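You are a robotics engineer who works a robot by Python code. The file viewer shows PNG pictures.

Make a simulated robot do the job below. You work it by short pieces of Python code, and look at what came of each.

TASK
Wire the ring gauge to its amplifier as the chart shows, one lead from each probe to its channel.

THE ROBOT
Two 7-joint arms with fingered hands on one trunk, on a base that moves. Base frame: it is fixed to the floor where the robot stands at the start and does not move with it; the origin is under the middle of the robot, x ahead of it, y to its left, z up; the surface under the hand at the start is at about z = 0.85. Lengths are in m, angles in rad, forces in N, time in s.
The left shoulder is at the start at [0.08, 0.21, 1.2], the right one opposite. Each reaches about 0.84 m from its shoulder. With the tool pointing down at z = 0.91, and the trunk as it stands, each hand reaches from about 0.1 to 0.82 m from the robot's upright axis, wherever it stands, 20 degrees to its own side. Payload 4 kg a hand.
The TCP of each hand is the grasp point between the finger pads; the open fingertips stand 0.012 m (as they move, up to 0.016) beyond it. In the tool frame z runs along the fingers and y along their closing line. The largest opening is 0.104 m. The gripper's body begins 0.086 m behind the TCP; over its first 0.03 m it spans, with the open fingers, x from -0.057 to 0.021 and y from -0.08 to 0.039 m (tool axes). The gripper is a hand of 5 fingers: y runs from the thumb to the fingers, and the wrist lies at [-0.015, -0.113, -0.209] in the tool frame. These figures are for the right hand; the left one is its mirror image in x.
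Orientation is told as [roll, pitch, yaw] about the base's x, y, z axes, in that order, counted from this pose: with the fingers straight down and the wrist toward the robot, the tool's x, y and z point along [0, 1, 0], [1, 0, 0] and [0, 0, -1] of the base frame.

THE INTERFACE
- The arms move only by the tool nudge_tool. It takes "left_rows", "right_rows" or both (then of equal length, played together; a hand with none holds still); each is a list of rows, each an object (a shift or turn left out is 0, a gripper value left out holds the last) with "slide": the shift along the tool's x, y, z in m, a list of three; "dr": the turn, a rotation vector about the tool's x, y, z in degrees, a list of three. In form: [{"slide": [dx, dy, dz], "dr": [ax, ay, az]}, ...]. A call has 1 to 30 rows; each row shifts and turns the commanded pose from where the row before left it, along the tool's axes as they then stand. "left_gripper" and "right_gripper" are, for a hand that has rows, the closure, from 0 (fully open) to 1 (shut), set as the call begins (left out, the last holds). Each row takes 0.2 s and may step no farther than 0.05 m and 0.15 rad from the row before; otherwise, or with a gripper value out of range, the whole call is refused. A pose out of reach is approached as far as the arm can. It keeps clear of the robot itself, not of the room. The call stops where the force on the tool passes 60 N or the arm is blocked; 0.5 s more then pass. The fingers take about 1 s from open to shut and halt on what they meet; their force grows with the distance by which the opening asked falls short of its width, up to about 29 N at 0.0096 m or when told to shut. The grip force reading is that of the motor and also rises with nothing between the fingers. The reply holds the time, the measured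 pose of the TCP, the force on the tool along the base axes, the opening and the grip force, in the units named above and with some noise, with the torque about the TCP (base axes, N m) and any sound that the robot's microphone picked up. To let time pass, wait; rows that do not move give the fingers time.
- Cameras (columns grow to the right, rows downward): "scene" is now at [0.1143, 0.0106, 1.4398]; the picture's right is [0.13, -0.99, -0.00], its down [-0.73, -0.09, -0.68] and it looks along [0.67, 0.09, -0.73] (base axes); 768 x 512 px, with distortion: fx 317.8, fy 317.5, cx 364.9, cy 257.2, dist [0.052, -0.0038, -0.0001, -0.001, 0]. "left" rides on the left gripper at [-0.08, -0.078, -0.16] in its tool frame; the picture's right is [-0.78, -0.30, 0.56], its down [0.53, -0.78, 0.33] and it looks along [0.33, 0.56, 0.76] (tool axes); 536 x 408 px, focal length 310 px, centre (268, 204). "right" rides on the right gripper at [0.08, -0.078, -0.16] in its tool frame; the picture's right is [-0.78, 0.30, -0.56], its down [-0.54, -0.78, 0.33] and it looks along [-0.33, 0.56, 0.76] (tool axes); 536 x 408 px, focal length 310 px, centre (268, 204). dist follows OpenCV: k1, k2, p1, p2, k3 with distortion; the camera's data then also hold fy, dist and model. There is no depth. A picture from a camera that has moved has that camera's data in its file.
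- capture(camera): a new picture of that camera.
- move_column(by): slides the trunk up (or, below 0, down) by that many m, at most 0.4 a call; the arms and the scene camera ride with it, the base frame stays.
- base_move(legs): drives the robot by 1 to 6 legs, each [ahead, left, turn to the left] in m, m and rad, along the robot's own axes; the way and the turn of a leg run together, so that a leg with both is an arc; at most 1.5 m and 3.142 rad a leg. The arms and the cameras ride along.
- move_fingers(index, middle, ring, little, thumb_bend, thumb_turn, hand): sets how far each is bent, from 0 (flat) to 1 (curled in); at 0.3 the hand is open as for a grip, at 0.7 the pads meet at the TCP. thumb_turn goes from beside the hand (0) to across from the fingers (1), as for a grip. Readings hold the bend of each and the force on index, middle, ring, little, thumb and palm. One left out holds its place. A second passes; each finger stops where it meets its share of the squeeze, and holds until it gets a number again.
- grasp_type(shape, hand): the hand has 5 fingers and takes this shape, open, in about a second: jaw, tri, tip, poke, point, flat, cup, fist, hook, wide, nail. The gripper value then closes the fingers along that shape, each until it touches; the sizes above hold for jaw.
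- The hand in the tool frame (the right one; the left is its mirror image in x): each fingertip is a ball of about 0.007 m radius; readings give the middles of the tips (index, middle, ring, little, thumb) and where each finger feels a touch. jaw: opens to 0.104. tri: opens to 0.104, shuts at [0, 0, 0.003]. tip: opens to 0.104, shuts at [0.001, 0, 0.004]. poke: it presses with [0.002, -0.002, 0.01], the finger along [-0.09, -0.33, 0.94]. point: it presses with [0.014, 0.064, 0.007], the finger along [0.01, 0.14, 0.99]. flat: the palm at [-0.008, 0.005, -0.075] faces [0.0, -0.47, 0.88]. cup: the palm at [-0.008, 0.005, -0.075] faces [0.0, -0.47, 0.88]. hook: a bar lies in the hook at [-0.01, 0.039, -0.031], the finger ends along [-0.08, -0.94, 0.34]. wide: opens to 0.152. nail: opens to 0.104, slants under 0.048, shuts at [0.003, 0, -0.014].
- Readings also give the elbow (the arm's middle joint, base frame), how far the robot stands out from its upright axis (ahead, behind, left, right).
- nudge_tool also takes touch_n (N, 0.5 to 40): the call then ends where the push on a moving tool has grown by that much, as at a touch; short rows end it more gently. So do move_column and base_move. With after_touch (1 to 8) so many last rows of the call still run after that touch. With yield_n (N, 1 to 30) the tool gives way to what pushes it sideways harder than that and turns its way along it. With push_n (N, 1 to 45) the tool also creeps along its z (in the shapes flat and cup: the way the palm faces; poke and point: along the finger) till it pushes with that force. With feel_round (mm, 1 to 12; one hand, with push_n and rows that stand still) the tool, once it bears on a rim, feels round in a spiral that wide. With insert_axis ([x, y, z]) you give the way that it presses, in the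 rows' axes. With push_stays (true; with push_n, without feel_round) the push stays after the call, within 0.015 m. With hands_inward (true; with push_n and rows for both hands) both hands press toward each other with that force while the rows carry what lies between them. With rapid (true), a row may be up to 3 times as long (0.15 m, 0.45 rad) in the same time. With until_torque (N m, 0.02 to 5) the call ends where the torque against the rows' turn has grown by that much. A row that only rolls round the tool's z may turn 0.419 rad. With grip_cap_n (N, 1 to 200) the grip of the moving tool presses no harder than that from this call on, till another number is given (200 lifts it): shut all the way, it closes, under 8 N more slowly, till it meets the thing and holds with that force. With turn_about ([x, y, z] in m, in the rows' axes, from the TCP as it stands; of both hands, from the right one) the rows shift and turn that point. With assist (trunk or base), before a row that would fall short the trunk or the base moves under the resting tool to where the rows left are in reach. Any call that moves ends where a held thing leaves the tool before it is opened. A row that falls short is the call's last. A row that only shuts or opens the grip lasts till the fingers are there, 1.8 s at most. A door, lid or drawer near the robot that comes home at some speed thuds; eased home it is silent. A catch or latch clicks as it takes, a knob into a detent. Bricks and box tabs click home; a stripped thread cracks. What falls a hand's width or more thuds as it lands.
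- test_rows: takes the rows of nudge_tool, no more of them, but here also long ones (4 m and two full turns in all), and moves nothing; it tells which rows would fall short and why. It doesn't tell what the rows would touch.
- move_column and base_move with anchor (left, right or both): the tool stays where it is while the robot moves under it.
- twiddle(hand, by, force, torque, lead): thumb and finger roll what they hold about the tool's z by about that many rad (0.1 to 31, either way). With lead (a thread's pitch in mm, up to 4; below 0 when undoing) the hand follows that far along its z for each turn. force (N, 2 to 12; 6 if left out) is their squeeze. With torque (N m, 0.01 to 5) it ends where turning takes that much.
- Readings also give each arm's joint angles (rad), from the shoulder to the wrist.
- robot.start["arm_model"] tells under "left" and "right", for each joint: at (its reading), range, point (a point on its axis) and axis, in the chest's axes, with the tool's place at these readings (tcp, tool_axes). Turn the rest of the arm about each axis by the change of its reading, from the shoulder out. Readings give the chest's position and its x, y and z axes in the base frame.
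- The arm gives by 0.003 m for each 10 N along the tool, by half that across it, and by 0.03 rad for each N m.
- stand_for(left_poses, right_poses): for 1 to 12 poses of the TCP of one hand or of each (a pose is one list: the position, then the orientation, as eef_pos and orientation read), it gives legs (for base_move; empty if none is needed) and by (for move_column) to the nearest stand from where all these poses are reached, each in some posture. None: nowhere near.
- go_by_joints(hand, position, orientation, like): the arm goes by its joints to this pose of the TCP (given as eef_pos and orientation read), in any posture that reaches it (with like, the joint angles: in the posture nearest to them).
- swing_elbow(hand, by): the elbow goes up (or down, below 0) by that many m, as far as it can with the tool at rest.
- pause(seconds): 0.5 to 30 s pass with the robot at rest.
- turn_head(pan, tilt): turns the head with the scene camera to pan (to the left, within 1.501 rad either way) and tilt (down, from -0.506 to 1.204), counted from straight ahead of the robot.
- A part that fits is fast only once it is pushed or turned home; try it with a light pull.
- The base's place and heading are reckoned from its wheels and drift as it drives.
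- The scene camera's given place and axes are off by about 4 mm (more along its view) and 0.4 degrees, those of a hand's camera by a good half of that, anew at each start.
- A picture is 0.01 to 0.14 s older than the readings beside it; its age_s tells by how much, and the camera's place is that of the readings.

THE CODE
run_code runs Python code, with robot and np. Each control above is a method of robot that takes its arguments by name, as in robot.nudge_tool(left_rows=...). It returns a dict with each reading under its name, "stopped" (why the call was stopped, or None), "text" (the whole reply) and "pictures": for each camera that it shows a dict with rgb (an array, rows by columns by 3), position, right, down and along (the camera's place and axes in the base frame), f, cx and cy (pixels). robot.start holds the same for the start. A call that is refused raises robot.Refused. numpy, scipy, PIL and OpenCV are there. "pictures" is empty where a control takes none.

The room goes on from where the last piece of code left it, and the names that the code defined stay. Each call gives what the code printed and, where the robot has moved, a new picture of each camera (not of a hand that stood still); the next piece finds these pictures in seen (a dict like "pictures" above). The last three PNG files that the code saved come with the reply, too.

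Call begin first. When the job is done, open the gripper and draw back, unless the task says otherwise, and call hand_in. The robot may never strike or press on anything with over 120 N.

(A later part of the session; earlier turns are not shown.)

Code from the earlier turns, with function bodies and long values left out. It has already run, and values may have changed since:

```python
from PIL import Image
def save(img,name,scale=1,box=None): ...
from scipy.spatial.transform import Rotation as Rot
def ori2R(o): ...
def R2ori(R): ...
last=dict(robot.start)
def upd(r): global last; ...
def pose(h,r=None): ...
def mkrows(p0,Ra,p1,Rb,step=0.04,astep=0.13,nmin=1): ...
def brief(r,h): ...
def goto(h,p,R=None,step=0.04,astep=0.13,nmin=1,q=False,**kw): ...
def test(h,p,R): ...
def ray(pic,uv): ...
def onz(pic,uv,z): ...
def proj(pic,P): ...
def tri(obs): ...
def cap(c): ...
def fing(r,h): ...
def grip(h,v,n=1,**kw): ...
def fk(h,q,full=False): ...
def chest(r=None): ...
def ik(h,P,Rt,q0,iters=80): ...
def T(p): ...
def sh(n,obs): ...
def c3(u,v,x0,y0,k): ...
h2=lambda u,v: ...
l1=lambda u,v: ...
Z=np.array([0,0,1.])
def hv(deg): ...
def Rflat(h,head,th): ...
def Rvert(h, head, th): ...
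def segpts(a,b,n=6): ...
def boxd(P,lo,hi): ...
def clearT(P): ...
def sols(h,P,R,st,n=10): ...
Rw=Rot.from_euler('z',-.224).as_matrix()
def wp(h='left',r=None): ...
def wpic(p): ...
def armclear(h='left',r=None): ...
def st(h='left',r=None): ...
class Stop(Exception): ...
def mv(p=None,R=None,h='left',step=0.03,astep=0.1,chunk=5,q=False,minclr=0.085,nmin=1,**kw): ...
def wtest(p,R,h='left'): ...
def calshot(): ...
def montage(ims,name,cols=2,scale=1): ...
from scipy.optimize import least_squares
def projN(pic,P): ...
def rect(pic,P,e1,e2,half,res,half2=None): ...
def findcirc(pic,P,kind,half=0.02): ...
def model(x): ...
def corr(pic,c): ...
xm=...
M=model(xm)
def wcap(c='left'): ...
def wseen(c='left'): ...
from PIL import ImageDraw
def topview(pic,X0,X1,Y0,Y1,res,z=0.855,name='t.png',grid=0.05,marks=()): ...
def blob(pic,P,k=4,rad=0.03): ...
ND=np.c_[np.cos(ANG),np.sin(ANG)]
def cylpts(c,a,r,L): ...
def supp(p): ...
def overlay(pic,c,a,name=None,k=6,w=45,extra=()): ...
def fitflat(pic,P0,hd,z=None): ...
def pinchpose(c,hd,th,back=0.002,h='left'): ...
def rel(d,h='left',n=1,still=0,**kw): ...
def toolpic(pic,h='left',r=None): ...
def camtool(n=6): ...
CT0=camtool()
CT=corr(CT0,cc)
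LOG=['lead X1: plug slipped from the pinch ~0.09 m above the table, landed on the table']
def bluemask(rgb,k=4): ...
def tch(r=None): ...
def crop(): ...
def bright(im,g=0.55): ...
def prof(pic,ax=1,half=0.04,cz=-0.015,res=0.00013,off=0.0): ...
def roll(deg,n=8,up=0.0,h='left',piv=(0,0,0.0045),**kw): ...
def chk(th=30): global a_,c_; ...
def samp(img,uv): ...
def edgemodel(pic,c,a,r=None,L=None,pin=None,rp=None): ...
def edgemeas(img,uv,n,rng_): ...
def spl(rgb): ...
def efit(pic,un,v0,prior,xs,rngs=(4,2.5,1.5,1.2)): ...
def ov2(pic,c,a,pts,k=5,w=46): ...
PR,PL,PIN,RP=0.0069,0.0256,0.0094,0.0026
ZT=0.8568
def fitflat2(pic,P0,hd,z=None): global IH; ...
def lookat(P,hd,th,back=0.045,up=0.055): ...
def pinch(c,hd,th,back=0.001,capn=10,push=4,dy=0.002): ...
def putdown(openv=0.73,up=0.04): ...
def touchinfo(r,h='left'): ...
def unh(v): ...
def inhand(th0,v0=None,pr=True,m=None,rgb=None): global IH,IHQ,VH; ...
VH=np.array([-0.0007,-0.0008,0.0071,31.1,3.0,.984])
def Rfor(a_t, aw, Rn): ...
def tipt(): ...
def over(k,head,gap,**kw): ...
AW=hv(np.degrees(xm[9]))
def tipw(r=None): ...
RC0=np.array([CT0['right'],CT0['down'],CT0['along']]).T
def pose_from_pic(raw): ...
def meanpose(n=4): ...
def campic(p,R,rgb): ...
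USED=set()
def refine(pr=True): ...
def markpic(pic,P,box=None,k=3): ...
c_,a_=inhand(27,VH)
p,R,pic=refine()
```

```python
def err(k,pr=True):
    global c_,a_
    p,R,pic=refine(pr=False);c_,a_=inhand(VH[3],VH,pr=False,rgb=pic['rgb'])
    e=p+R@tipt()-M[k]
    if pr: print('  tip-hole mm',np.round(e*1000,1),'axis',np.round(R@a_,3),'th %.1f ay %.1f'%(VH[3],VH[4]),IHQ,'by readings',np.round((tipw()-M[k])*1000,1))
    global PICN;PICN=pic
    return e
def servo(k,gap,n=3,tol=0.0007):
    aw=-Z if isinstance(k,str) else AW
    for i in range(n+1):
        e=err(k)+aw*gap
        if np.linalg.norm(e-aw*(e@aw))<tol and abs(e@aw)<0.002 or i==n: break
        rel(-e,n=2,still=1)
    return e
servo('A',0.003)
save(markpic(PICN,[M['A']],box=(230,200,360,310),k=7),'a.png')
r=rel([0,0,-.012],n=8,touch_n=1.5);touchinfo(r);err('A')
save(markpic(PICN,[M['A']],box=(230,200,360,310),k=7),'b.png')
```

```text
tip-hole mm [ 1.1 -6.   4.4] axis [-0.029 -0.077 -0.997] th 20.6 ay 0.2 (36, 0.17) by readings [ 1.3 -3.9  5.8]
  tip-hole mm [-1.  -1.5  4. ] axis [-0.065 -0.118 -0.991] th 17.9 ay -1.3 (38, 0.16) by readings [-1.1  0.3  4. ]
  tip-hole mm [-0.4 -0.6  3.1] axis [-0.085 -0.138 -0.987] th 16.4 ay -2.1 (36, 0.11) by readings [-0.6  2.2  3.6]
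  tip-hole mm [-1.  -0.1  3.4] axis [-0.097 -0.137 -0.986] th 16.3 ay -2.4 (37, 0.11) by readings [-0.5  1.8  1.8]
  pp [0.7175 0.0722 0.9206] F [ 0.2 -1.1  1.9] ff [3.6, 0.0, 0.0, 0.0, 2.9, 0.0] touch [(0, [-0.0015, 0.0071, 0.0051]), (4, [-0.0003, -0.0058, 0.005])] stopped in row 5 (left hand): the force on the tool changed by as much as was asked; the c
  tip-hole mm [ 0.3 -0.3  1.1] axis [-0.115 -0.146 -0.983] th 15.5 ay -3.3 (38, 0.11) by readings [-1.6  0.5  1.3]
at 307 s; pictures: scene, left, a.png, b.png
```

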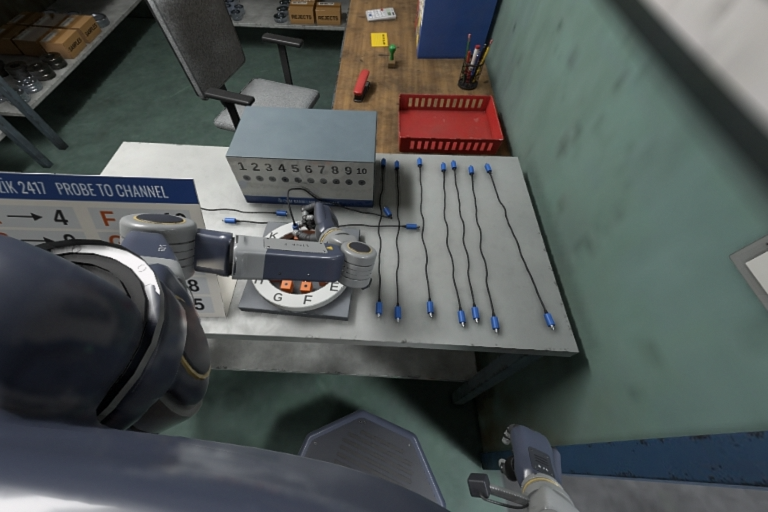

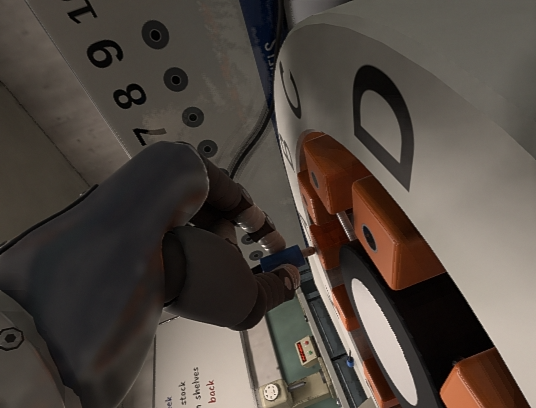

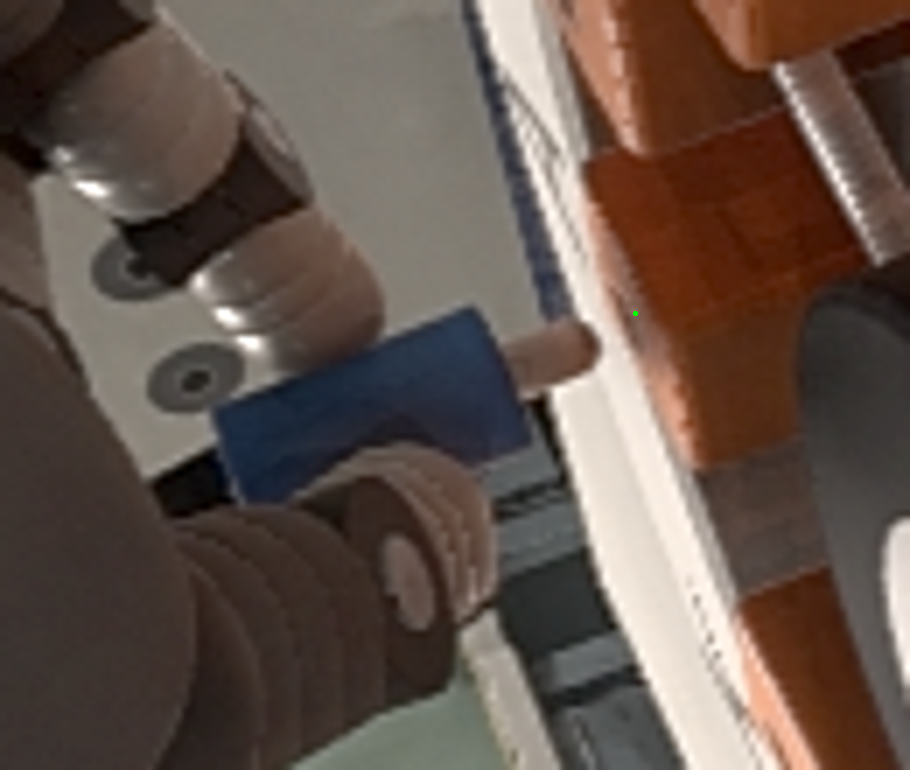

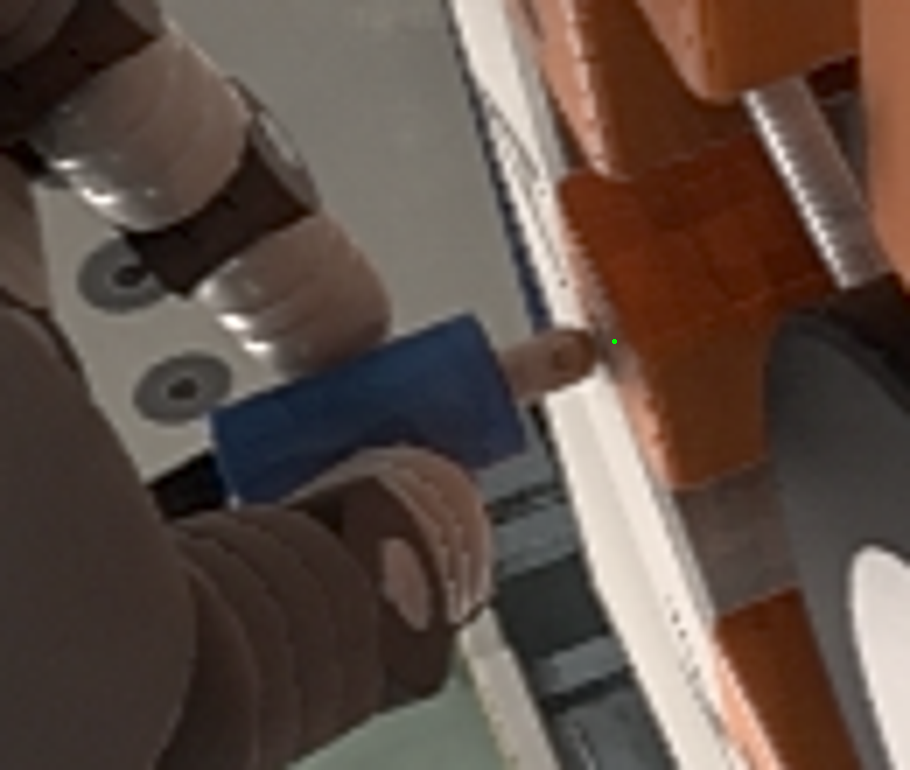

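```python
print(Rw@last['left_moment'],Rw@last['left_contact_force'])
acc=np.mean([cap('left')['rgb'].astype(float) for i in range(4)],0).astype(np.uint8)
save(bright(acc,0.6),'a.png',14,(255,232,325,282))
pic=dict(CT);pic['rgb']=acc
for th in [12,18,24,30,36]:
    m=np.array([-.001,-.001,.007]);vw=m-CT['position'];vw/=np.linalg.norm(vw)
    def prior(v):
        c,a=unh(v)[:2];d=m-c;d=d-a*(d@a);dv=d@vw
        return np.r_[dv/0.0004,(v[3]-th)/0.01,v[4]/20,(v[5]-1)/0.03]
    v0=VH.copy();v0[4]+=(th-v0[3])*0.45;v0[3]=th
    v,pts,q=efit(pic,unh,v0,prior,[.001]*3+[2,2,.01],rngs=(1.5,1.2))
    uv,n=edgemodel(pic,*unh(v));off,wt=edgemeas(spl(acc),uv,n,1.2)
    print(th,v,q,np.round(np.sqrt(np.mean(np.minimum(off[wt>0]**2,.5))),3),np.round(off[24:32],1),np.round(off[48:],1))
```

```text
[-0.0022 -0.0098  0.02  ] [ 0.1679 -1.0639  1.9   ]
12 [-0.0005 -0.0013  0.007  12.0001 -4.8196  0.9711] (38, 0.17) 0.247 [ 0.   0.  -0.1 -0.2 -0.2 -0.1 -0.1  0.1] [0.3 0.1 0.1 0.4 0.5 0.2]
18 [-0.0006 -0.0014  0.007  17.9999 -2.1439  0.9763] (37, 0.14) 0.244 [ 0.   0.   0.2  0.3  0.3  0.2 -0.  -0. ] [ 0.2 -0.5 -0.4 -0.1  0.  -0.2]
24 [-0.0005 -0.0015  0.007  24.0001  0.762   0.9856] (36, 0.15) 0.264 [ 0.   0.   0.1  0.3  0.4  0.3 -0.   0. ] [ 0.1 -0.5 -0.5 -0.2 -0.  -0.2]
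30 [-0.0003 -0.0015  0.0069 29.9999  3.2459  0.9885] (37, 0.16) 0.246 [ 0.   0.  -0.2 -0.2 -0.1 -0.1 -0.2  0. ] [0.4 0.2 0.1 0.5 0.5 0.3]
36 [-0.0004 -0.0014  0.0068 35.9999  5.1853  0.9708] (35, 0.21) 0.321 [ 0.   0.  -0.1 -0.3 -0.3 -0.1  0.   0.4] [ 0.6  1.3 -0.1  0.1  0.2  0.9]
at 307 s; pictures: a.png
```

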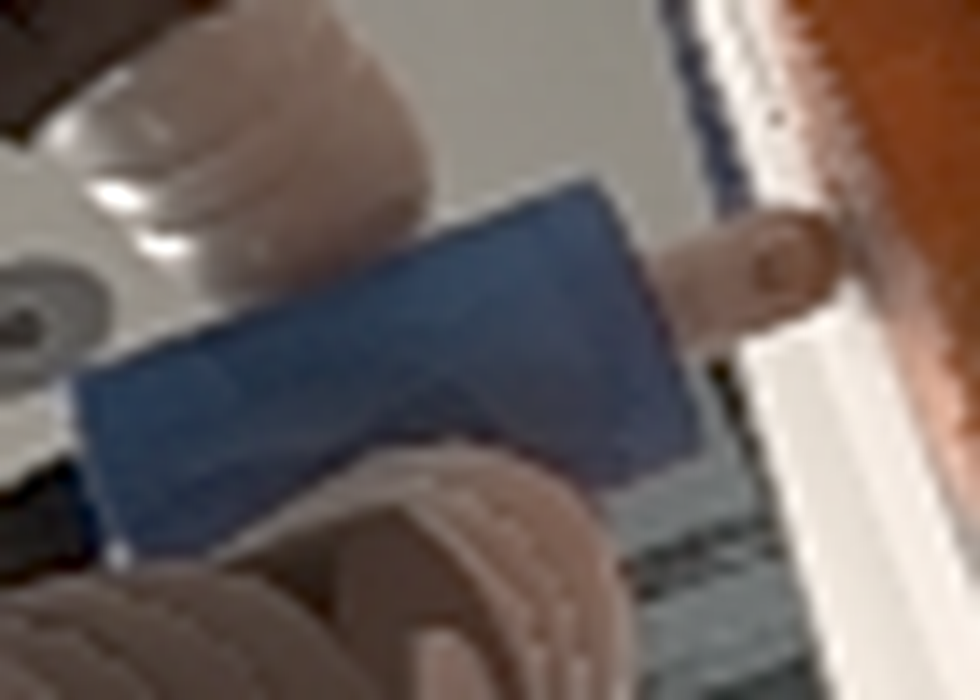

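```python
TH0=29
def inhand(th0=None,v0=None,pr=True,m=None,rgb=None,sth=4):
    global IH,VH,IHQ
    th0=th0 or TH0
    pic=dict(CT);pic['rgb']=rgb if rgb is not None else cap('left')['rgb'];tips=np.array(last['left_fingertips'])
    t0=np.radians(th0);n0=np.array([np.sin(t0),0,np.cos(t0)])
    if m is None: m=(tips[0]+tips[4])/2+[0,0.0003,.0012]+n0*0.002
    vw=m-CT['position'];vw/=np.linalg.norm(vw)
    def prior(v):
        c,a=unh(v)[:2];d=m-c;d=d-a*(d@a);dv=d@vw
        return np.r_[dv/0.0004,(d-dv*vw)/0.002,np.tanh((v[3]-th0)/sth/3)*3*0+(v[3]-th0)/sth,v[4]/6,(v[5]-1)/0.03]
    if v0 is None:
        b=blob(pic,m,rad=0.018);sp=supp(b);use=(ND[:,1]<0.15)|(ND[:,0]>0.6)
        f=lambda v:np.r_[(supp(projN(pic,cylpts(*unh(v)[:2],PR-.0003,PL-.0006)))-sp)[use]*0.5,prior(v),(v[3]-th0)/1,(v[5]-1)/.002]
        v0=least_squares(f,np.r_[m,th0,0,1],loss='soft_l1',x_scale=[.001]*3+[2,2,.01]).x
    else:
        v0=np.array(v0);v0[4]+=(th0-v0[3])*0.45;v0[3]=th0
    v,pts,q=efit(pic,unh,v0,prior,[.001]*3+[2,2,.01]);c,a=unh(v)[:2];VH=v;IHQ=q
    if pr: print('inhand c',c,'th %.1f ay %.1f k %.3f'%tuple(v[3:]),'ahead %.4f lat'%((c-m)@a),np.round((c-m)-a*((c-m)@a),4),q,'tip',c+a*(PL/2+PIN))
    IH=ov2(pic,c,a,pts)
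    return c,a
def err(k,pr=True):
    global c_,a_,PICN
    p,R,pic=refine(pr=False);c_,a_=inhand(None,VH,pr=False,rgb=pic['rgb'])
    e=p+R@tipt()-M[k]
    if pr: print('  tip-hole mm',np.round(e*1000,1),'axis',np.round(R@a_,3),'th %.1f ay %.1f'%(VH[3],VH[4]),IHQ,'by readings',np.round((tipw()-M[k])*1000,1))
    PICN=pic
    return e
err('A')
rel([0,0,.003],still=1)
servo('A',0.003)
r=rel([0,0,-.012],n=8,touch_n=1.5);touchinfo(r);err('A')
save(markpic(PICN,[M['A']],box=(230,200,360,310),k=7),'b.png')
```

```text
tip-hole mm [3.3 3.5 1. ] axis [ 0.027  0.021 -0.999] th 27.0 ay 2.0 (36, 0.11) by readings [1.4 4.3 1.2]
  tip-hole mm [1.8 4.1 2.7] axis [ 0.037 -0.002 -0.999] th 25.8 ay 2.6 (34, 0.09) by readings [1.1 6.5 3. ]
  tip-hole mm [0.6 0.6 3.3] axis [ 0.034 -0.004 -0.999] th 25.6 ay 2.5 (34, 0.09) by readings [-1.5  1.7  2.2]
  tip-hole mm [-0.1 -0.6  1.9] axis [ 0.045  0.001 -0.999] th 26.0 ay 3.0 (37, 0.08) by readings [-1.7  0.8  3.5]
  pp [0.7156 0.0695 0.9194] F [-0.4 -1.2  0.1] ff [0.0, 0.0, 0.0, 0.1, 0.1, 0.0] touch [] stopped in row 5 (left hand): the held thing left the tool; the commanded pose is now the 
  tip-hole mm [ 1.7  1.  -1.4] axis [ 0.033  0.055 -0.998] th 28.9 ay 1.9 (10, 0.22) by readings [ 0.6  3.  -1. ]
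at 311 s; pictures: scene, left, b.png
```

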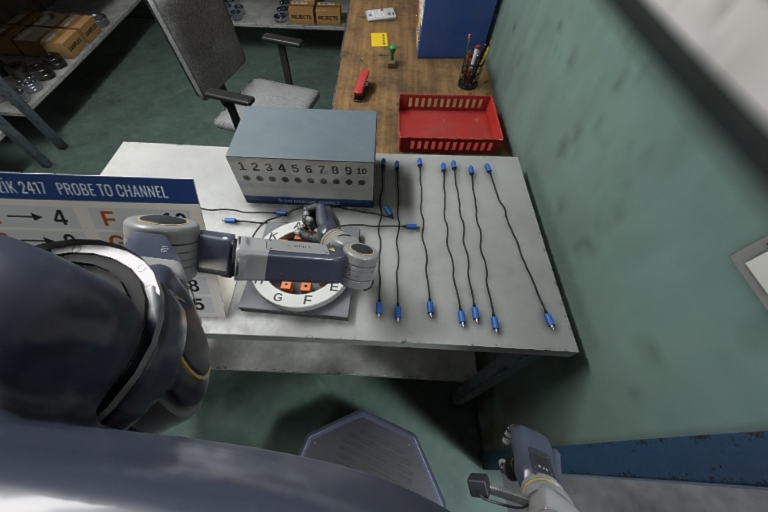

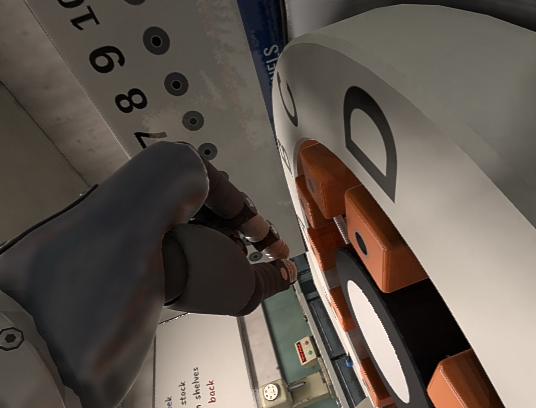

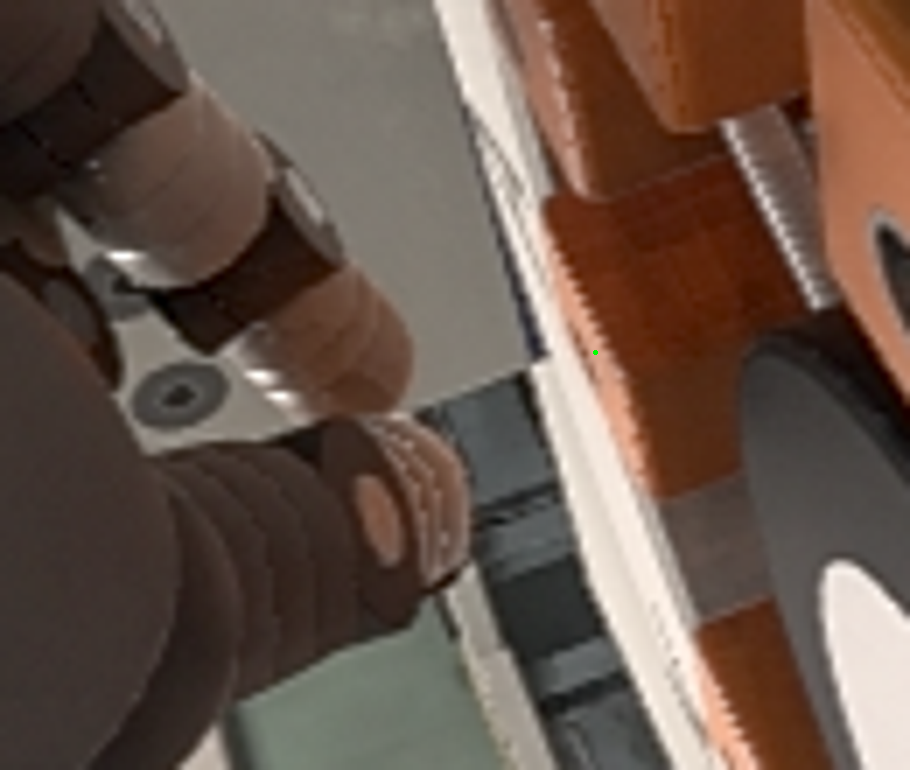

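```python
LOG.append('lead X1: squeezed out at probe A, fell ~0.05 m to the table')
rel([0,0,.08],n=3);grip('left',0.75)
mv([.72,.06,1.03],Rvert('left',85,75))
mv([.70,.08,1.03],Rflat('left',-60,10))
Pb=wcap();topview(Pb,.62,.92,-.20,0.35,0.0005,z=ZT,name='a.png');
```

```text
l t 316.5 stop None p [0.718  0.0591 1.0292] z [ 0.02  0.27 -0.96] F [ 1.1 -1.1 -0.1] gap 0.0224 gf 0.1 clr (np.float64(0.162), 'chart') el [0.46 0.26 1.11] q [ 1.18  0.96 -1.35  1.97  0.4  -1.66  0.62]
l t 319.4 stop None p [0.6994 0.0774 1.0288] z [ 0.09 -0.15 -0.99] F [-0.4  0.8  0.4] gap 0.0224 gf 0.1 clr (np.float64(0.18), 'chart') el [0.4  0.23 1.05] q [ 1.3   0.71 -1.22  2.08  0.26 -1.75  1.08]
at 319 s; pictures: scene, left, a.png
```

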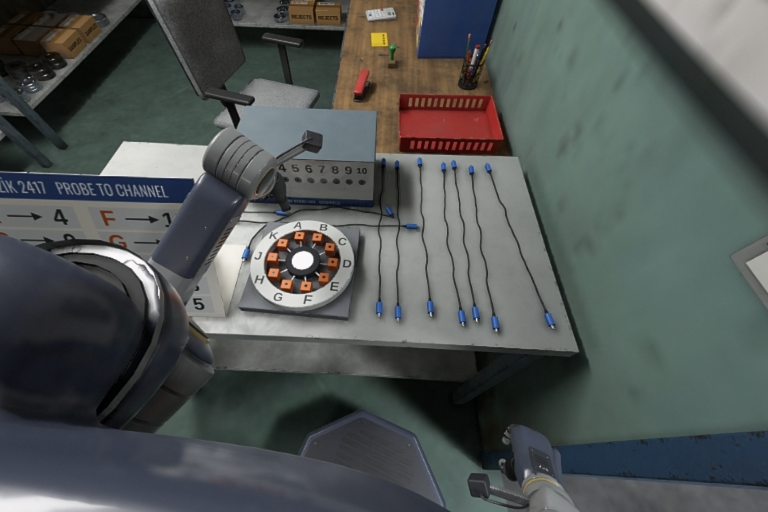

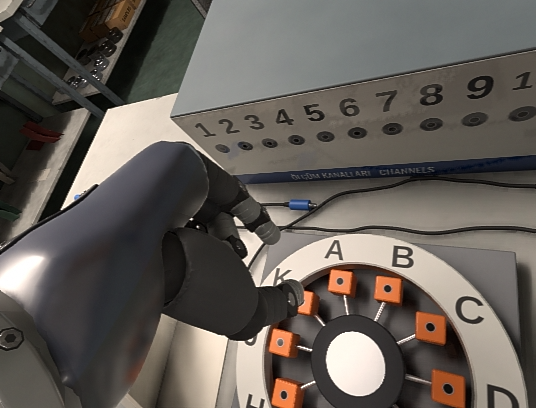

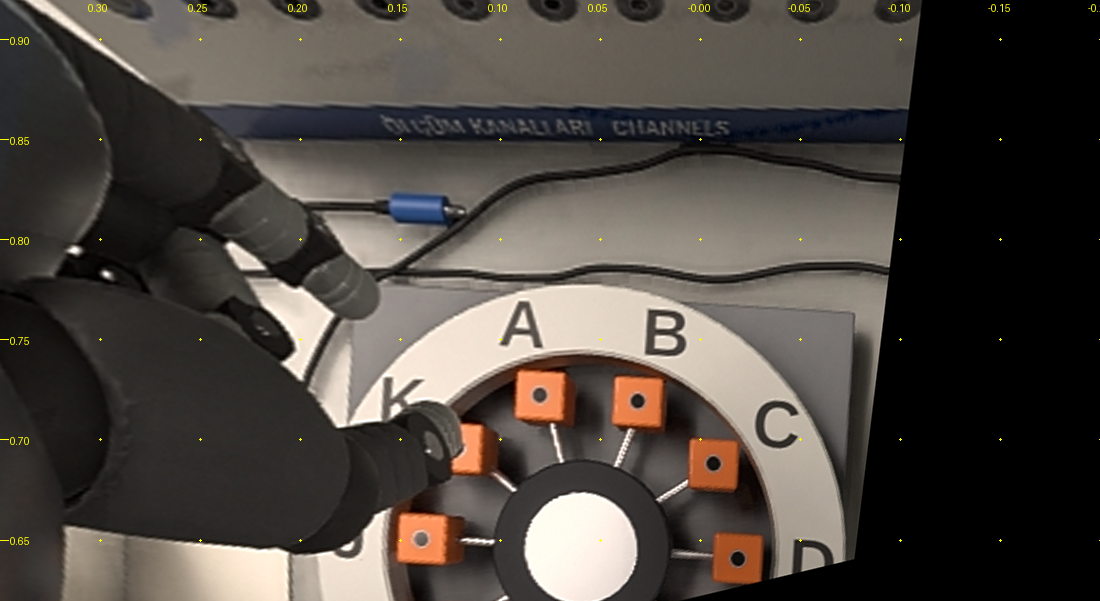

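```python
mv([.74,-.12,1.0],Rflat('left',-90,0))
upd(robot.grasp_type(shape='tri',hand='left'));grip('left',0.75,n=2)
c,hd=lookat([.787,-.207],-90,0,back=0.04,up=0.06);ims=[IH]
pinch(c,hd,0,back=0.0,capn=10,push=5);TH0=0.01
def mtri():
    t=np.array(last['left_fingertips']);return np.array([t[4][0],((t[0][1]+t[1][1])/2+t[4][1])/2+.0003,0.0045])
c_,a_=inhand(m=mtri());ims.append(IH)
r=rel([0,0,.014],n=3,still=2);tch();c_,a_=inhand(m=mtri());ims.append(IH)
for capn in [18,29,29]:
    r=grip('left',1.0,n=3,grip_cap_n=capn);tch();r=upd(robot.pause(seconds=4));tch();c_,a_=inhand(v0=VH,m=mtri());ims.append(IH)
montage(ims,'a.png',3)
```

```text
l t 322.1 stop None p [ 0.7416 -0.1218  0.9985] z [ 0.01  0.   -1.  ] F [-0.5 -1.   0.3] gap 0.0224 gf 0.0 clr (np.float64(0.13), 'chart') el [0.53 0.15 1.1 ] q [ 0.64  0.91 -1.24  1.68  0.32 -1.6   1.05]
flat [ 0.7854 -0.2055  0.8568] hd -90.4 (53, 0.23)
  pp [ 0.7848 -0.205   0.859 ] F [ 0.2 -0.   0.4] ff [0.0, 0.0, 0.0, 0.1, 0.0, 0.0] touch [] stopped in row 5 (left hand): the force on the tool changed by as much as was asked; the c
  pp [ 0.7853 -0.2049  0.8588] F [-0.3 -0.1  4.3] ff [1.2, 0.0, 0.0, 0.0, 4.2, 0.1] touch [(0, [-0.0109, 0.0209, 0.0126]), (4, [-0.0035, -0.0252, 0.0119])] 
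  pp [ 0.7843 -0.2066  0.8596] F [-1.8  0.   6.6] ff [1.3, 2.3, 0.0, 0.0, 8.6, 0.0] touch [(0, [-0.0087, 0.0033, 0.0055]), (1, [0.0091, 0.0033, 0.0058]), (4, [-0.0023, -0.0174, 0.0096])] 
inhand c [-0.0005 -0.0058  0.0051] th -5.9 ay -5.1 k 1.009 ahead 0.0007 lat [ 0.0001 -0.0015  0.0006] (31, 0.17) tip [-0.0225 -0.0078  0.0028]
  t 333.4 gap 0.0045 ff [6.1, 5.4, 0.0, 0.1, 11.3, 0.0] touch [(0, [-0.0085, 0.0034, 0.0051]), (1, [0.0089, 0.0057, 0.0043]), (4, [0.0001, -0.0093, 0.0054])] tips [-0.0092, 0.0074, 0.0048] [0.0015, -0.0139, 0.0038] F [ 0.   0.3 -0. ]
inhand c [-0.0001 -0.0042  0.0052] th -2.8 ay -6.2 k 1.003 ahead 0.0018 lat [ 0.0002 -0.0018  0.0007] (38, 0.2) tip [-0.0221 -0.0066  0.0041]
  t 334.1 gap 0.0031 ff [10.1, 8.2, 0.1, 0.1, 18.3, 0.0] touch [(0, [-0.01, 0.0041, 0.0051]), (1, [0.0098, 0.0053, 0.0047]), (4, [-0.0002, -0.0097, 0.0045])] tips [-0.0103, 0.0075, 0.0051] [0.0003, -0.014, 0.0035] F [ 0.2  0.  -0.4]
  t 338.1 gap 0.003 ff [11.1, 8.4, 0.1, 0.0, 19.3, 0.0] touch [(0, [-0.0094, 0.0046, 0.0051]), (1, [0.0075, 0.0055, 0.004]), (4, [-0.0002, -0.0083, 0.0053])] tips [-0.0105, 0.0086, 0.0047] [-0.0014, -0.0138, 0.0042] F [ 0.2  0.  -0.2]
inhand c [-0.001  -0.0043  0.0054] th -4.0 ay -5.7 k 1.010 ahead -0.0002 lat [ 0.0002 -0.0021  0.0009] (38, 0.18) tip [-0.0231 -0.0065  0.0039]
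  t 338.8 gap 0.0023 ff [15.9, 11.9, 0.0, 0.1, 28.0, 0.0] touch [(0, [-0.009, 0.0045, 0.005]), (1, [0.0079, 0.0052, 0.0042]), (4, [-0.001, -0.009, 0.0053])] tips [-0.0093, 0.007, 0.0041] [-0.0011, -0.0132, 0.0042] F [-0.1 -0.1  0. ]
  t 342.8 gap 0.0022 ff [15.6, 12.1, 0.1, 0.1, 28.0, 0.0] touch [(0, [-0.0089, 0.004, 0.0047]), (1, [0.0074, 0.0053, 0.0042]), (4, [-0.0016, -0.0085, 0.0049])] tips [-0.0093, 0.007, 0.0041] [0.0001, -0.0135, 0.0045] F [-0.1 -0.  -0.3]
inhand c [-0.0009 -0.0046  0.0054] th -2.7 ay -1.6 k 1.006 ahead 0.0010 lat [ 0.     -0.0021  0.001 ] (35, 0.23) tip [-0.0231 -0.0052  0.0043]
  t 343.5 gap 0.002 ff [15.3, 13.4, 0.1, 0.1, 29.0, 0.0] touch [(0, [-0.0091, 0.0042, 0.0059]), (1, [0.0082, 0.0048, 0.0042]), (4, [0.0003, -0.0091, 0.0043])] tips [-0.0093, 0.007, 0.0041] [0.0001, -0.0135, 0.0045] F [ 0.1 -0.3  0.2]
  t 347.5 gap 0.0019 ff [15.4, 13.5, 0.0, 0.0, 29.2, 0.0] touch [(0, [-0.0087, 0.0038, 0.0051]), (1, [0.0084, 0.0043, 0.004]), (4, [-0.0001, -0.0088, 0.0032])] tips [-0.0093, 0.007, 0.0041] [0.0001, -0.0135, 0.0045] F [-0.1 -0.  -0.3]
inhand c [-0.0008 -0.0044  0.0053] th -3.7 ay -2.8 k 1.004 ahead 0.0009 lat [ 0.     -0.0019  0.0009] (36, 0.31) tip [-0.0229 -0.0055  0.0039]
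at 348 s; pictures: scene, left, a.png
```

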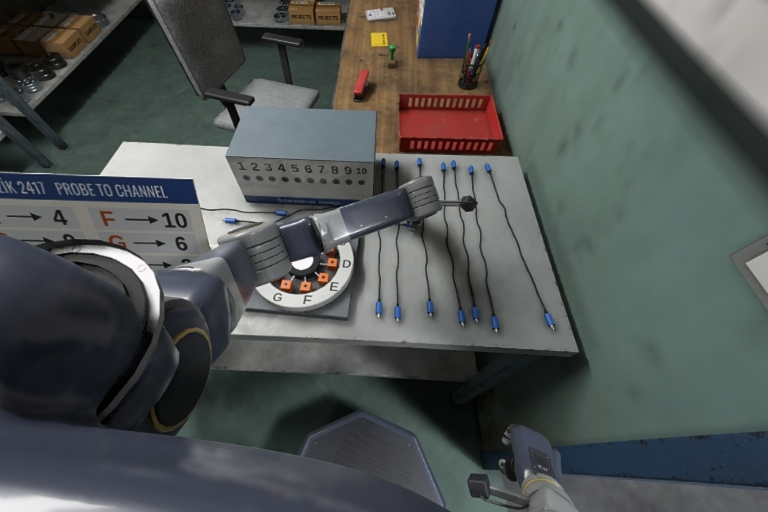

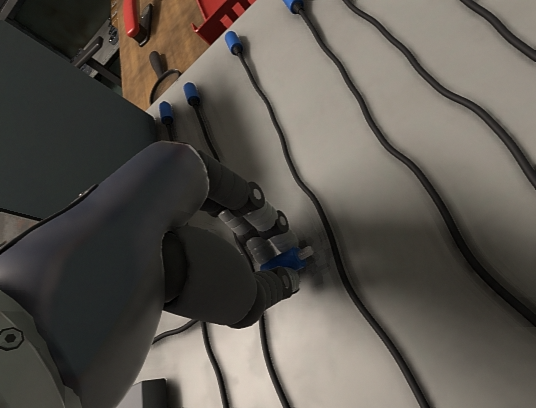

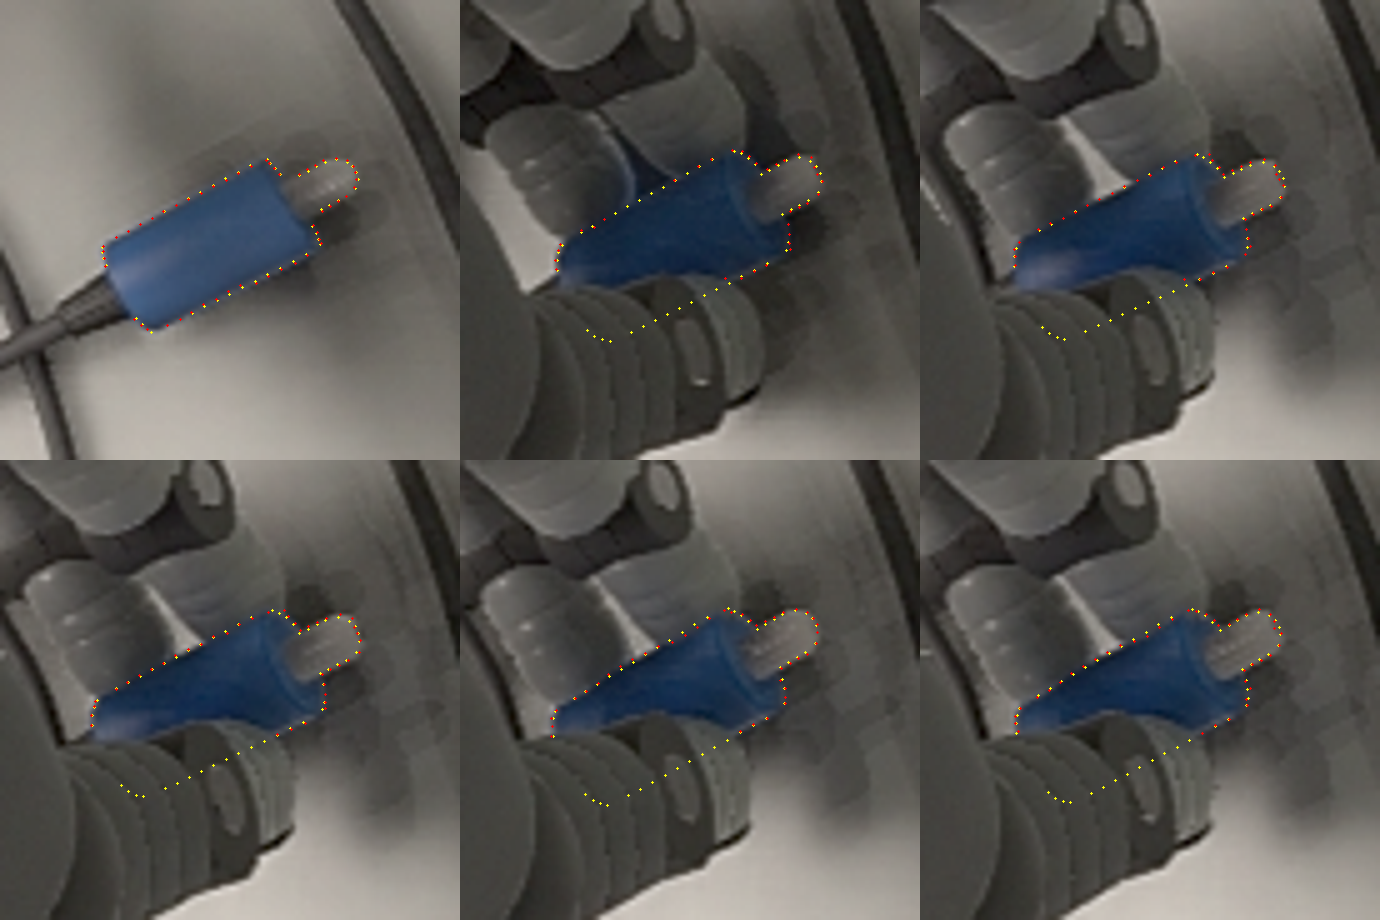

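```python
r=grip('left',1.0,n=2,grip_cap_n=10)
putdown(0.75,0.05)
mv([.76,-.13,.99],Rflat('left',-90,0))
Pb=wcap();topview(Pb,.70,.92,-.30,0.0,0.0003,z=ZT,name='a.png');
save(wcap('scene')['rgb'],'b.png',4,(200,160,470,330))
```

```text
pp [ 0.7846 -0.205   0.8611] F [-0.7  0.1  1.1] ff [5.9, 4.6, 0.0, 0.0, 10.7, 0.0] touch [(0, [-0.0075, 0.0042, 0.0048]), (1, [0.0094, 0.004, 0.0054]), (4, [0.0, -0.0092, 0.0049])] stopped in row 5 (left hand): the force on the tool changed by as much as was asked; the c
l t 354.3 stop None p [ 0.7602 -0.1287  0.9901] z [ 0. -0. -1.] F [ 0.6 -0.1  0.2] gap 0.0253 gf 0.0 clr (np.float64(0.133), 'chart') el [0.53 0.14 1.09] q [ 0.6   0.91 -1.18  1.59  0.31 -1.55  1.01]
at 354 s; pictures: scene, left, a.png, b.png
```

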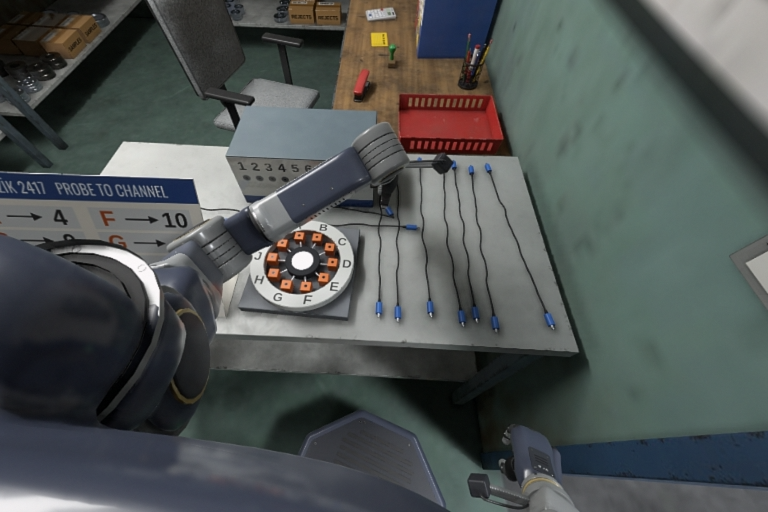

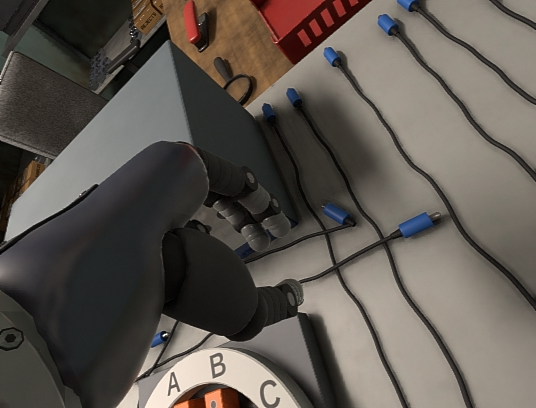

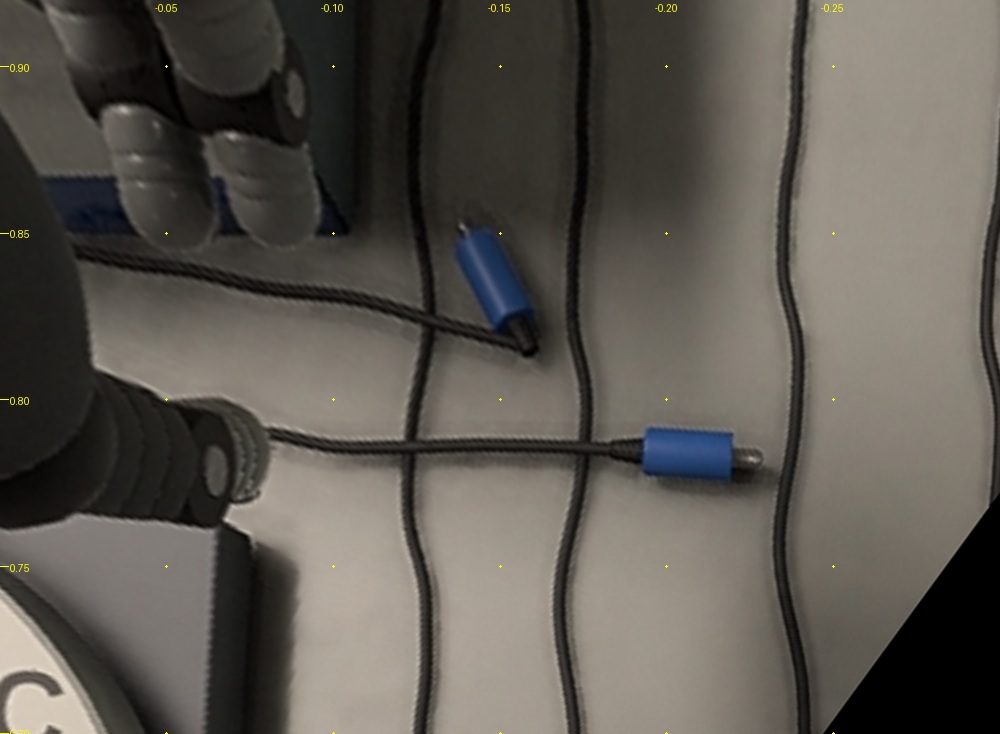

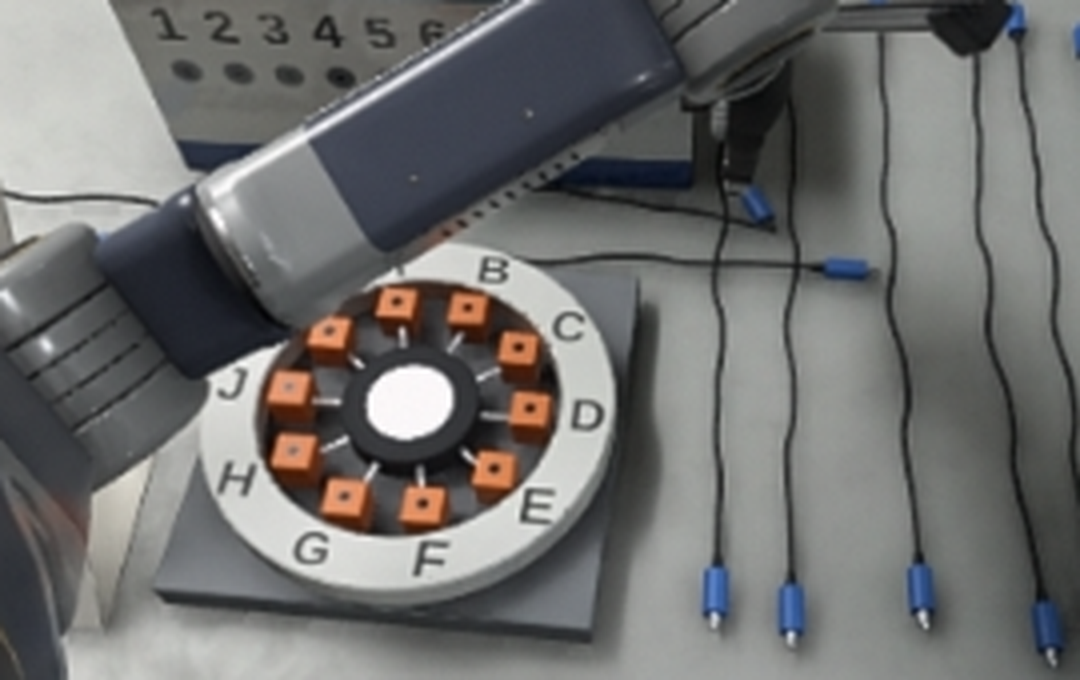

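```python
poses={'c10':([.835,-.074,.949],Rflat('left',0,0)),'c10_10':([.835,-.074,.949],Rflat('left',0,10)),'c5':([.835,.086,.949],Rflat('left',0,0)),'c1':([.835,.215,.949],Rflat('left',0,0)),
'x1':([.838,-.148,.861],Rflat('left',27,0)),'x1b':([.838,-.148,.861],Rflat('left',10,10)),'n1':([.555,-.128,.861],Rflat('left',180,0)),'n7':([.555,-.46,.861],Rflat('left',180,0)),'n7b':([.555,-.46,.861],Rflat('left',0,0)),
'far':([.85,-.3,.861],Rflat('left',-30,0)),'A':([.716,.072,.913],Rflat('left',-90,0)),'F':([.58,.036,.913],Rflat('left',-90,0)),'J':([.666,.122,.913],Rflat('left',-45,0)),'x3':([.816,.142,.861],Rflat('left',-90,0))}
for stn in [(.16,-.10,-.35,1.33),(.17,-.13,-.8,1.33),(.17,-.13,-.8,1.23)]:
    print(stn)
    for n,(P,R) in poses.items():
        o=sols('left',P,R,stn,12)
        print('  ',n,len(o),[(round(float(x[0]),2),np.round(x[1],1).tolist(),round(float(x[2]),2)) for x in o[:2]])
```

```text
(0.16, -0.1, -0.35, 1.33)
   c10 0 []
   c10_10 10 [(0.44, [-0.4, 1.1, 1.0, 0.5, -1.5, -1.5, 2.0], 0.18), (0.44, [0.1, 1.3, -2.0, 0.5, -1.9, 1.6, -0.7], 0.18)]
   c5 11 [(0.59, [-0.2, 1.1, 1.3, 0.7, -1.7, -1.4, 1.6], 0.15), (0.49, [0.5, 1.4, -2.0, 0.7, -1.8, 1.5, -0.9], 0.15)]
   c1 11 [(0.59, [0.1, 1.0, 0.8, 0.7, -1.3, -1.4, 1.4], 0.15), (0.49, [0.3, 0.9, 0.3, 0.7, -0.9, -1.5, 1.4], 0.14)]
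   x1 0 []
   x1b 0 []
   n1 12 [(0.57, [1.2, 0.0, -1.1, 1.6, 0.6, -1.4, -1.3], 0.21), (0.57, [1.1, 0.0, -1.1, 1.6, 0.6, -1.4, -1.3], 0.21)]
   n7 8 [(0.59, [-0.3, 1.1, -1.7, 0.6, 1.7, -0.5, -0.4], 0.21), (0.58, [-0.4, 0.8, -0.7, 0.6, 0.9, -0.8, -0.6], 0.21)]
   n7b 0 []
   far 0 []
   A 9 [(0.52, [1.3, 0.2, -1.0, 1.7, 0.1, -1.2, 0.1], 0.14), (0.52, [0.3, 0.1, 0.1, 1.7, 0.0, -1.2, -0.1], 0.14)]
   F 6 [(0.47, [-0.1, -0.4, 0.3, 2.1, -0.1, -1.1, 0.3], 0.24), (0.2, [1.6, 1.0, -2.4, 2.1, 0.0, -1.1, 1.4], 0.23)]
   J 10 [(0.49, [1.4, 0.0, -1.1, 1.8, -0.5, -1.4, 0.9], 0.18), (0.3, [1.1, 1.4, -2.3, 1.8, 0.6, -1.3, 2.2], 0.15)]
   x3 11 [(-0.0, [1.1, 0.5, -0.8, 1.1, 0.4, -0.9, 0.0], 0.05), (-0.02, [1.1, 0.6, -1.0, 1.1, 0.4, -0.9, 0.1], 0.05)]
(0.17, -0.13, -0.8, 1.33)
   c10 9 [(0.72, [-0.1, 1.3, 1.7, 1.0, -2.1, -1.2, 1.6], 0.17), (0.19, [1.0, 1.2, -1.7, 1.0, -2.3, 1.8, -0.7], 0.17)]
   c10_10 11 [(0.75, [-0.2, 1.1, 1.5, 1.2, 1.4, 1.2, -1.6], 0.18), (0.44, [1.0, 1.5, -2.1, 1.2, -1.9, 1.5, -0.4], 0.18)]
   c5 10 [(0.59, [0.2, 1.0, 1.4, 1.2, 1.5, 1.2, -2.0], 0.15), (0.59, [0.3, 0.8, 1.0, 1.2, 1.9, 1.4, -1.9], 0.15)]
   c1 10 [(0.37, [1.5, 0.8, -0.8, 1.1, -0.1, -1.6, 1.5], 0.11), (0.33, [1.5, 1.5, -2.2, 1.1, -1.9, 1.2, -1.0], 0.15)]
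   x1 0 []
   x1b 9 [(0.43, [0.6, 1.2, -2.1, 0.6, -1.8, 1.5, -0.3], 0.17), (0.38, [0.2, 0.8, 0.3, 0.6, -0.9, -1.6, 2.3], 0.18)]
   n1 9 [(0.22, [1.7, -0.3, -0.5, 1.9, 0.4, -1.8, -1.9], 0.21), (0.05, [1.8, -0.4, -0.6, 1.9, 0.4, -1.8, -1.9], 0.22)]
   n7 11 [(0.95, [0.6, 0.6, -1.3, 1.3, 0.7, -0.9, -0.2], 0.21), (0.95, [0.7, 0.7, -1.6, 1.3, 0.8, -0.8, -0.0], 0.21)]
   n7b 0 []
   far 10 [(0.07, [0.1, 1.2, -2.5, 0.1, -1.3, 1.3, -1.1], 0.16), (0.07, [0.1, 1.1, -2.0, 0.1, -1.8, 1.3, -1.1], 0.16)]
   A 5 [(0.52, [-0.2, 0.4, 1.8, 1.8, 0.1, -1.3, -0.9], 0.14), (0.52, [-0.2, -0.2, 1.4, 1.8, 0.4, -1.2, -0.4], 0.14)]
   F 2 [(0.18, [1.6, -0.5, -0.0, 2.2, -2.7, 1.2, 2.3], 0.24), (0.04, [1.8, -0.5, -0.2, 2.2, -2.7, 1.2, 2.2], 0.24)]
   J 1 [(0.62, [1.0, -0.2, 0.2, 1.9, -0.2, -1.2, 0.4], 0.18)]
   x3 11 [(0.15, [1.6, 0.4, -0.4, 1.3, 0.4, -1.0, -0.5], 0.07), (0.15, [1.7, 0.4, -0.5, 1.3, 0.5, -1.0, -0.5], 0.07)]
(0.17, -0.13, -0.8, 1.23)
   c10 9 [(0.41, [-0.1, 1.1, 1.2, 1.2, 1.5, 1.6, -1.8], 0.17), (0.22, [1.0, 1.6, -1.9, 1.2, -1.8, 1.8, -0.6], 0.17)]
   c10_10 11 [(0.3, [1.1, 1.6, -2.0, 1.4, -1.9, 1.7, -0.4], 0.18), (0.26, [1.1, 1.6, -1.9, 1.4, 1.2, -1.7, 2.7], 0.18)]
   c5 11 [(0.4, [1.4, 1.7, -2.0, 1.3, -1.9, 1.6, -0.9], 0.15), (0.39, [1.4, 1.8, -2.1, 1.3, -1.7, 1.5, -0.8], 0.15)]
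   c1 9 [(0.38, [0.9, 0.9, 0.4, 1.2, -0.9, -1.6, 0.9], 0.14), (0.36, [0.9, 0.8, 0.4, 1.2, -0.9, -1.6, 0.9], 0.14)]
   x1 8 [(0.39, [0.1, 1.4, 2.0, 0.5, 0.8, 1.6, -0.9], 0.16), (0.38, [0.1, 1.4, 1.9, 0.5, -2.3, -1.6, 2.3], 0.16)]
   x1b 10 [(0.21, [0.1, 0.8, 0.6, 0.9, 2.1, 1.8, -1.2], 0.17), (0.19, [0.1, 0.8, 0.5, 0.9, 2.1, 1.8, -1.1], 0.16)]
   n1 10 [(0.11, [1.7, 1.7, -2.5, 2.1, 1.7, -0.2, -0.8], 0.17), (0.11, [1.7, 1.7, -2.5, 2.1, 1.7, -0.2, -0.8], 0.17)]
   n7 10 [(0.72, [0.7, 0.8, -1.4, 1.6, 0.8, -1.0, 0.0], 0.17), (0.67, [0.6, 1.3, -1.9, 1.6, 1.0, -0.6, 0.4], 0.21)]
   n7b 10 [(-0.41, [-0.7, 1.3, 1.8, 0.4, 1.2, 1.8, -0.5], -0.02), (-0.41, [-0.4, 1.4, -2.5, 0.4, -0.8, 1.8, -0.2], -0.02)]
   far 10 [(0.51, [-0.2, 1.1, 0.9, 0.6, 1.7, 1.5, -1.5], 0.16), (0.41, [0.3, 1.4, -2.2, 0.6, -1.7, 1.5, -0.9], 0.16)]
   A 5 [(0.34, [0.9, 0.2, 0.4, 2.0, 0.2, -1.6, -0.5], 0.11), (0.33, [0.8, 0.2, 0.5, 2.0, 0.2, -1.6, -0.5], 0.1)]
   F 4 [(0.12, [0.7, -0.5, 0.6, 2.4, 0.5, -1.4, -0.4], 0.24), (0.12, [1.1, -0.4, 0.4, 2.4, 0.5, -1.5, -0.5], 0.22)]
   J 11 [(0.4, [1.2, 0.0, 0.1, 2.2, -0.2, -1.6, 0.3], 0.14), (0.4, [1.2, 0.0, 0.1, 2.2, -0.2, -1.6, 0.3], 0.14)]
   x3 11 [(0.15, [1.3, 0.4, 0.0, 1.5, 0.3, -1.4, -0.5], 0.07), (0.15, [0.9, 0.5, 0.7, 1.5, 0.1, -1.4, -0.7], 0.07)]
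at 354 s; pictures: none, as the robot has not moved
```

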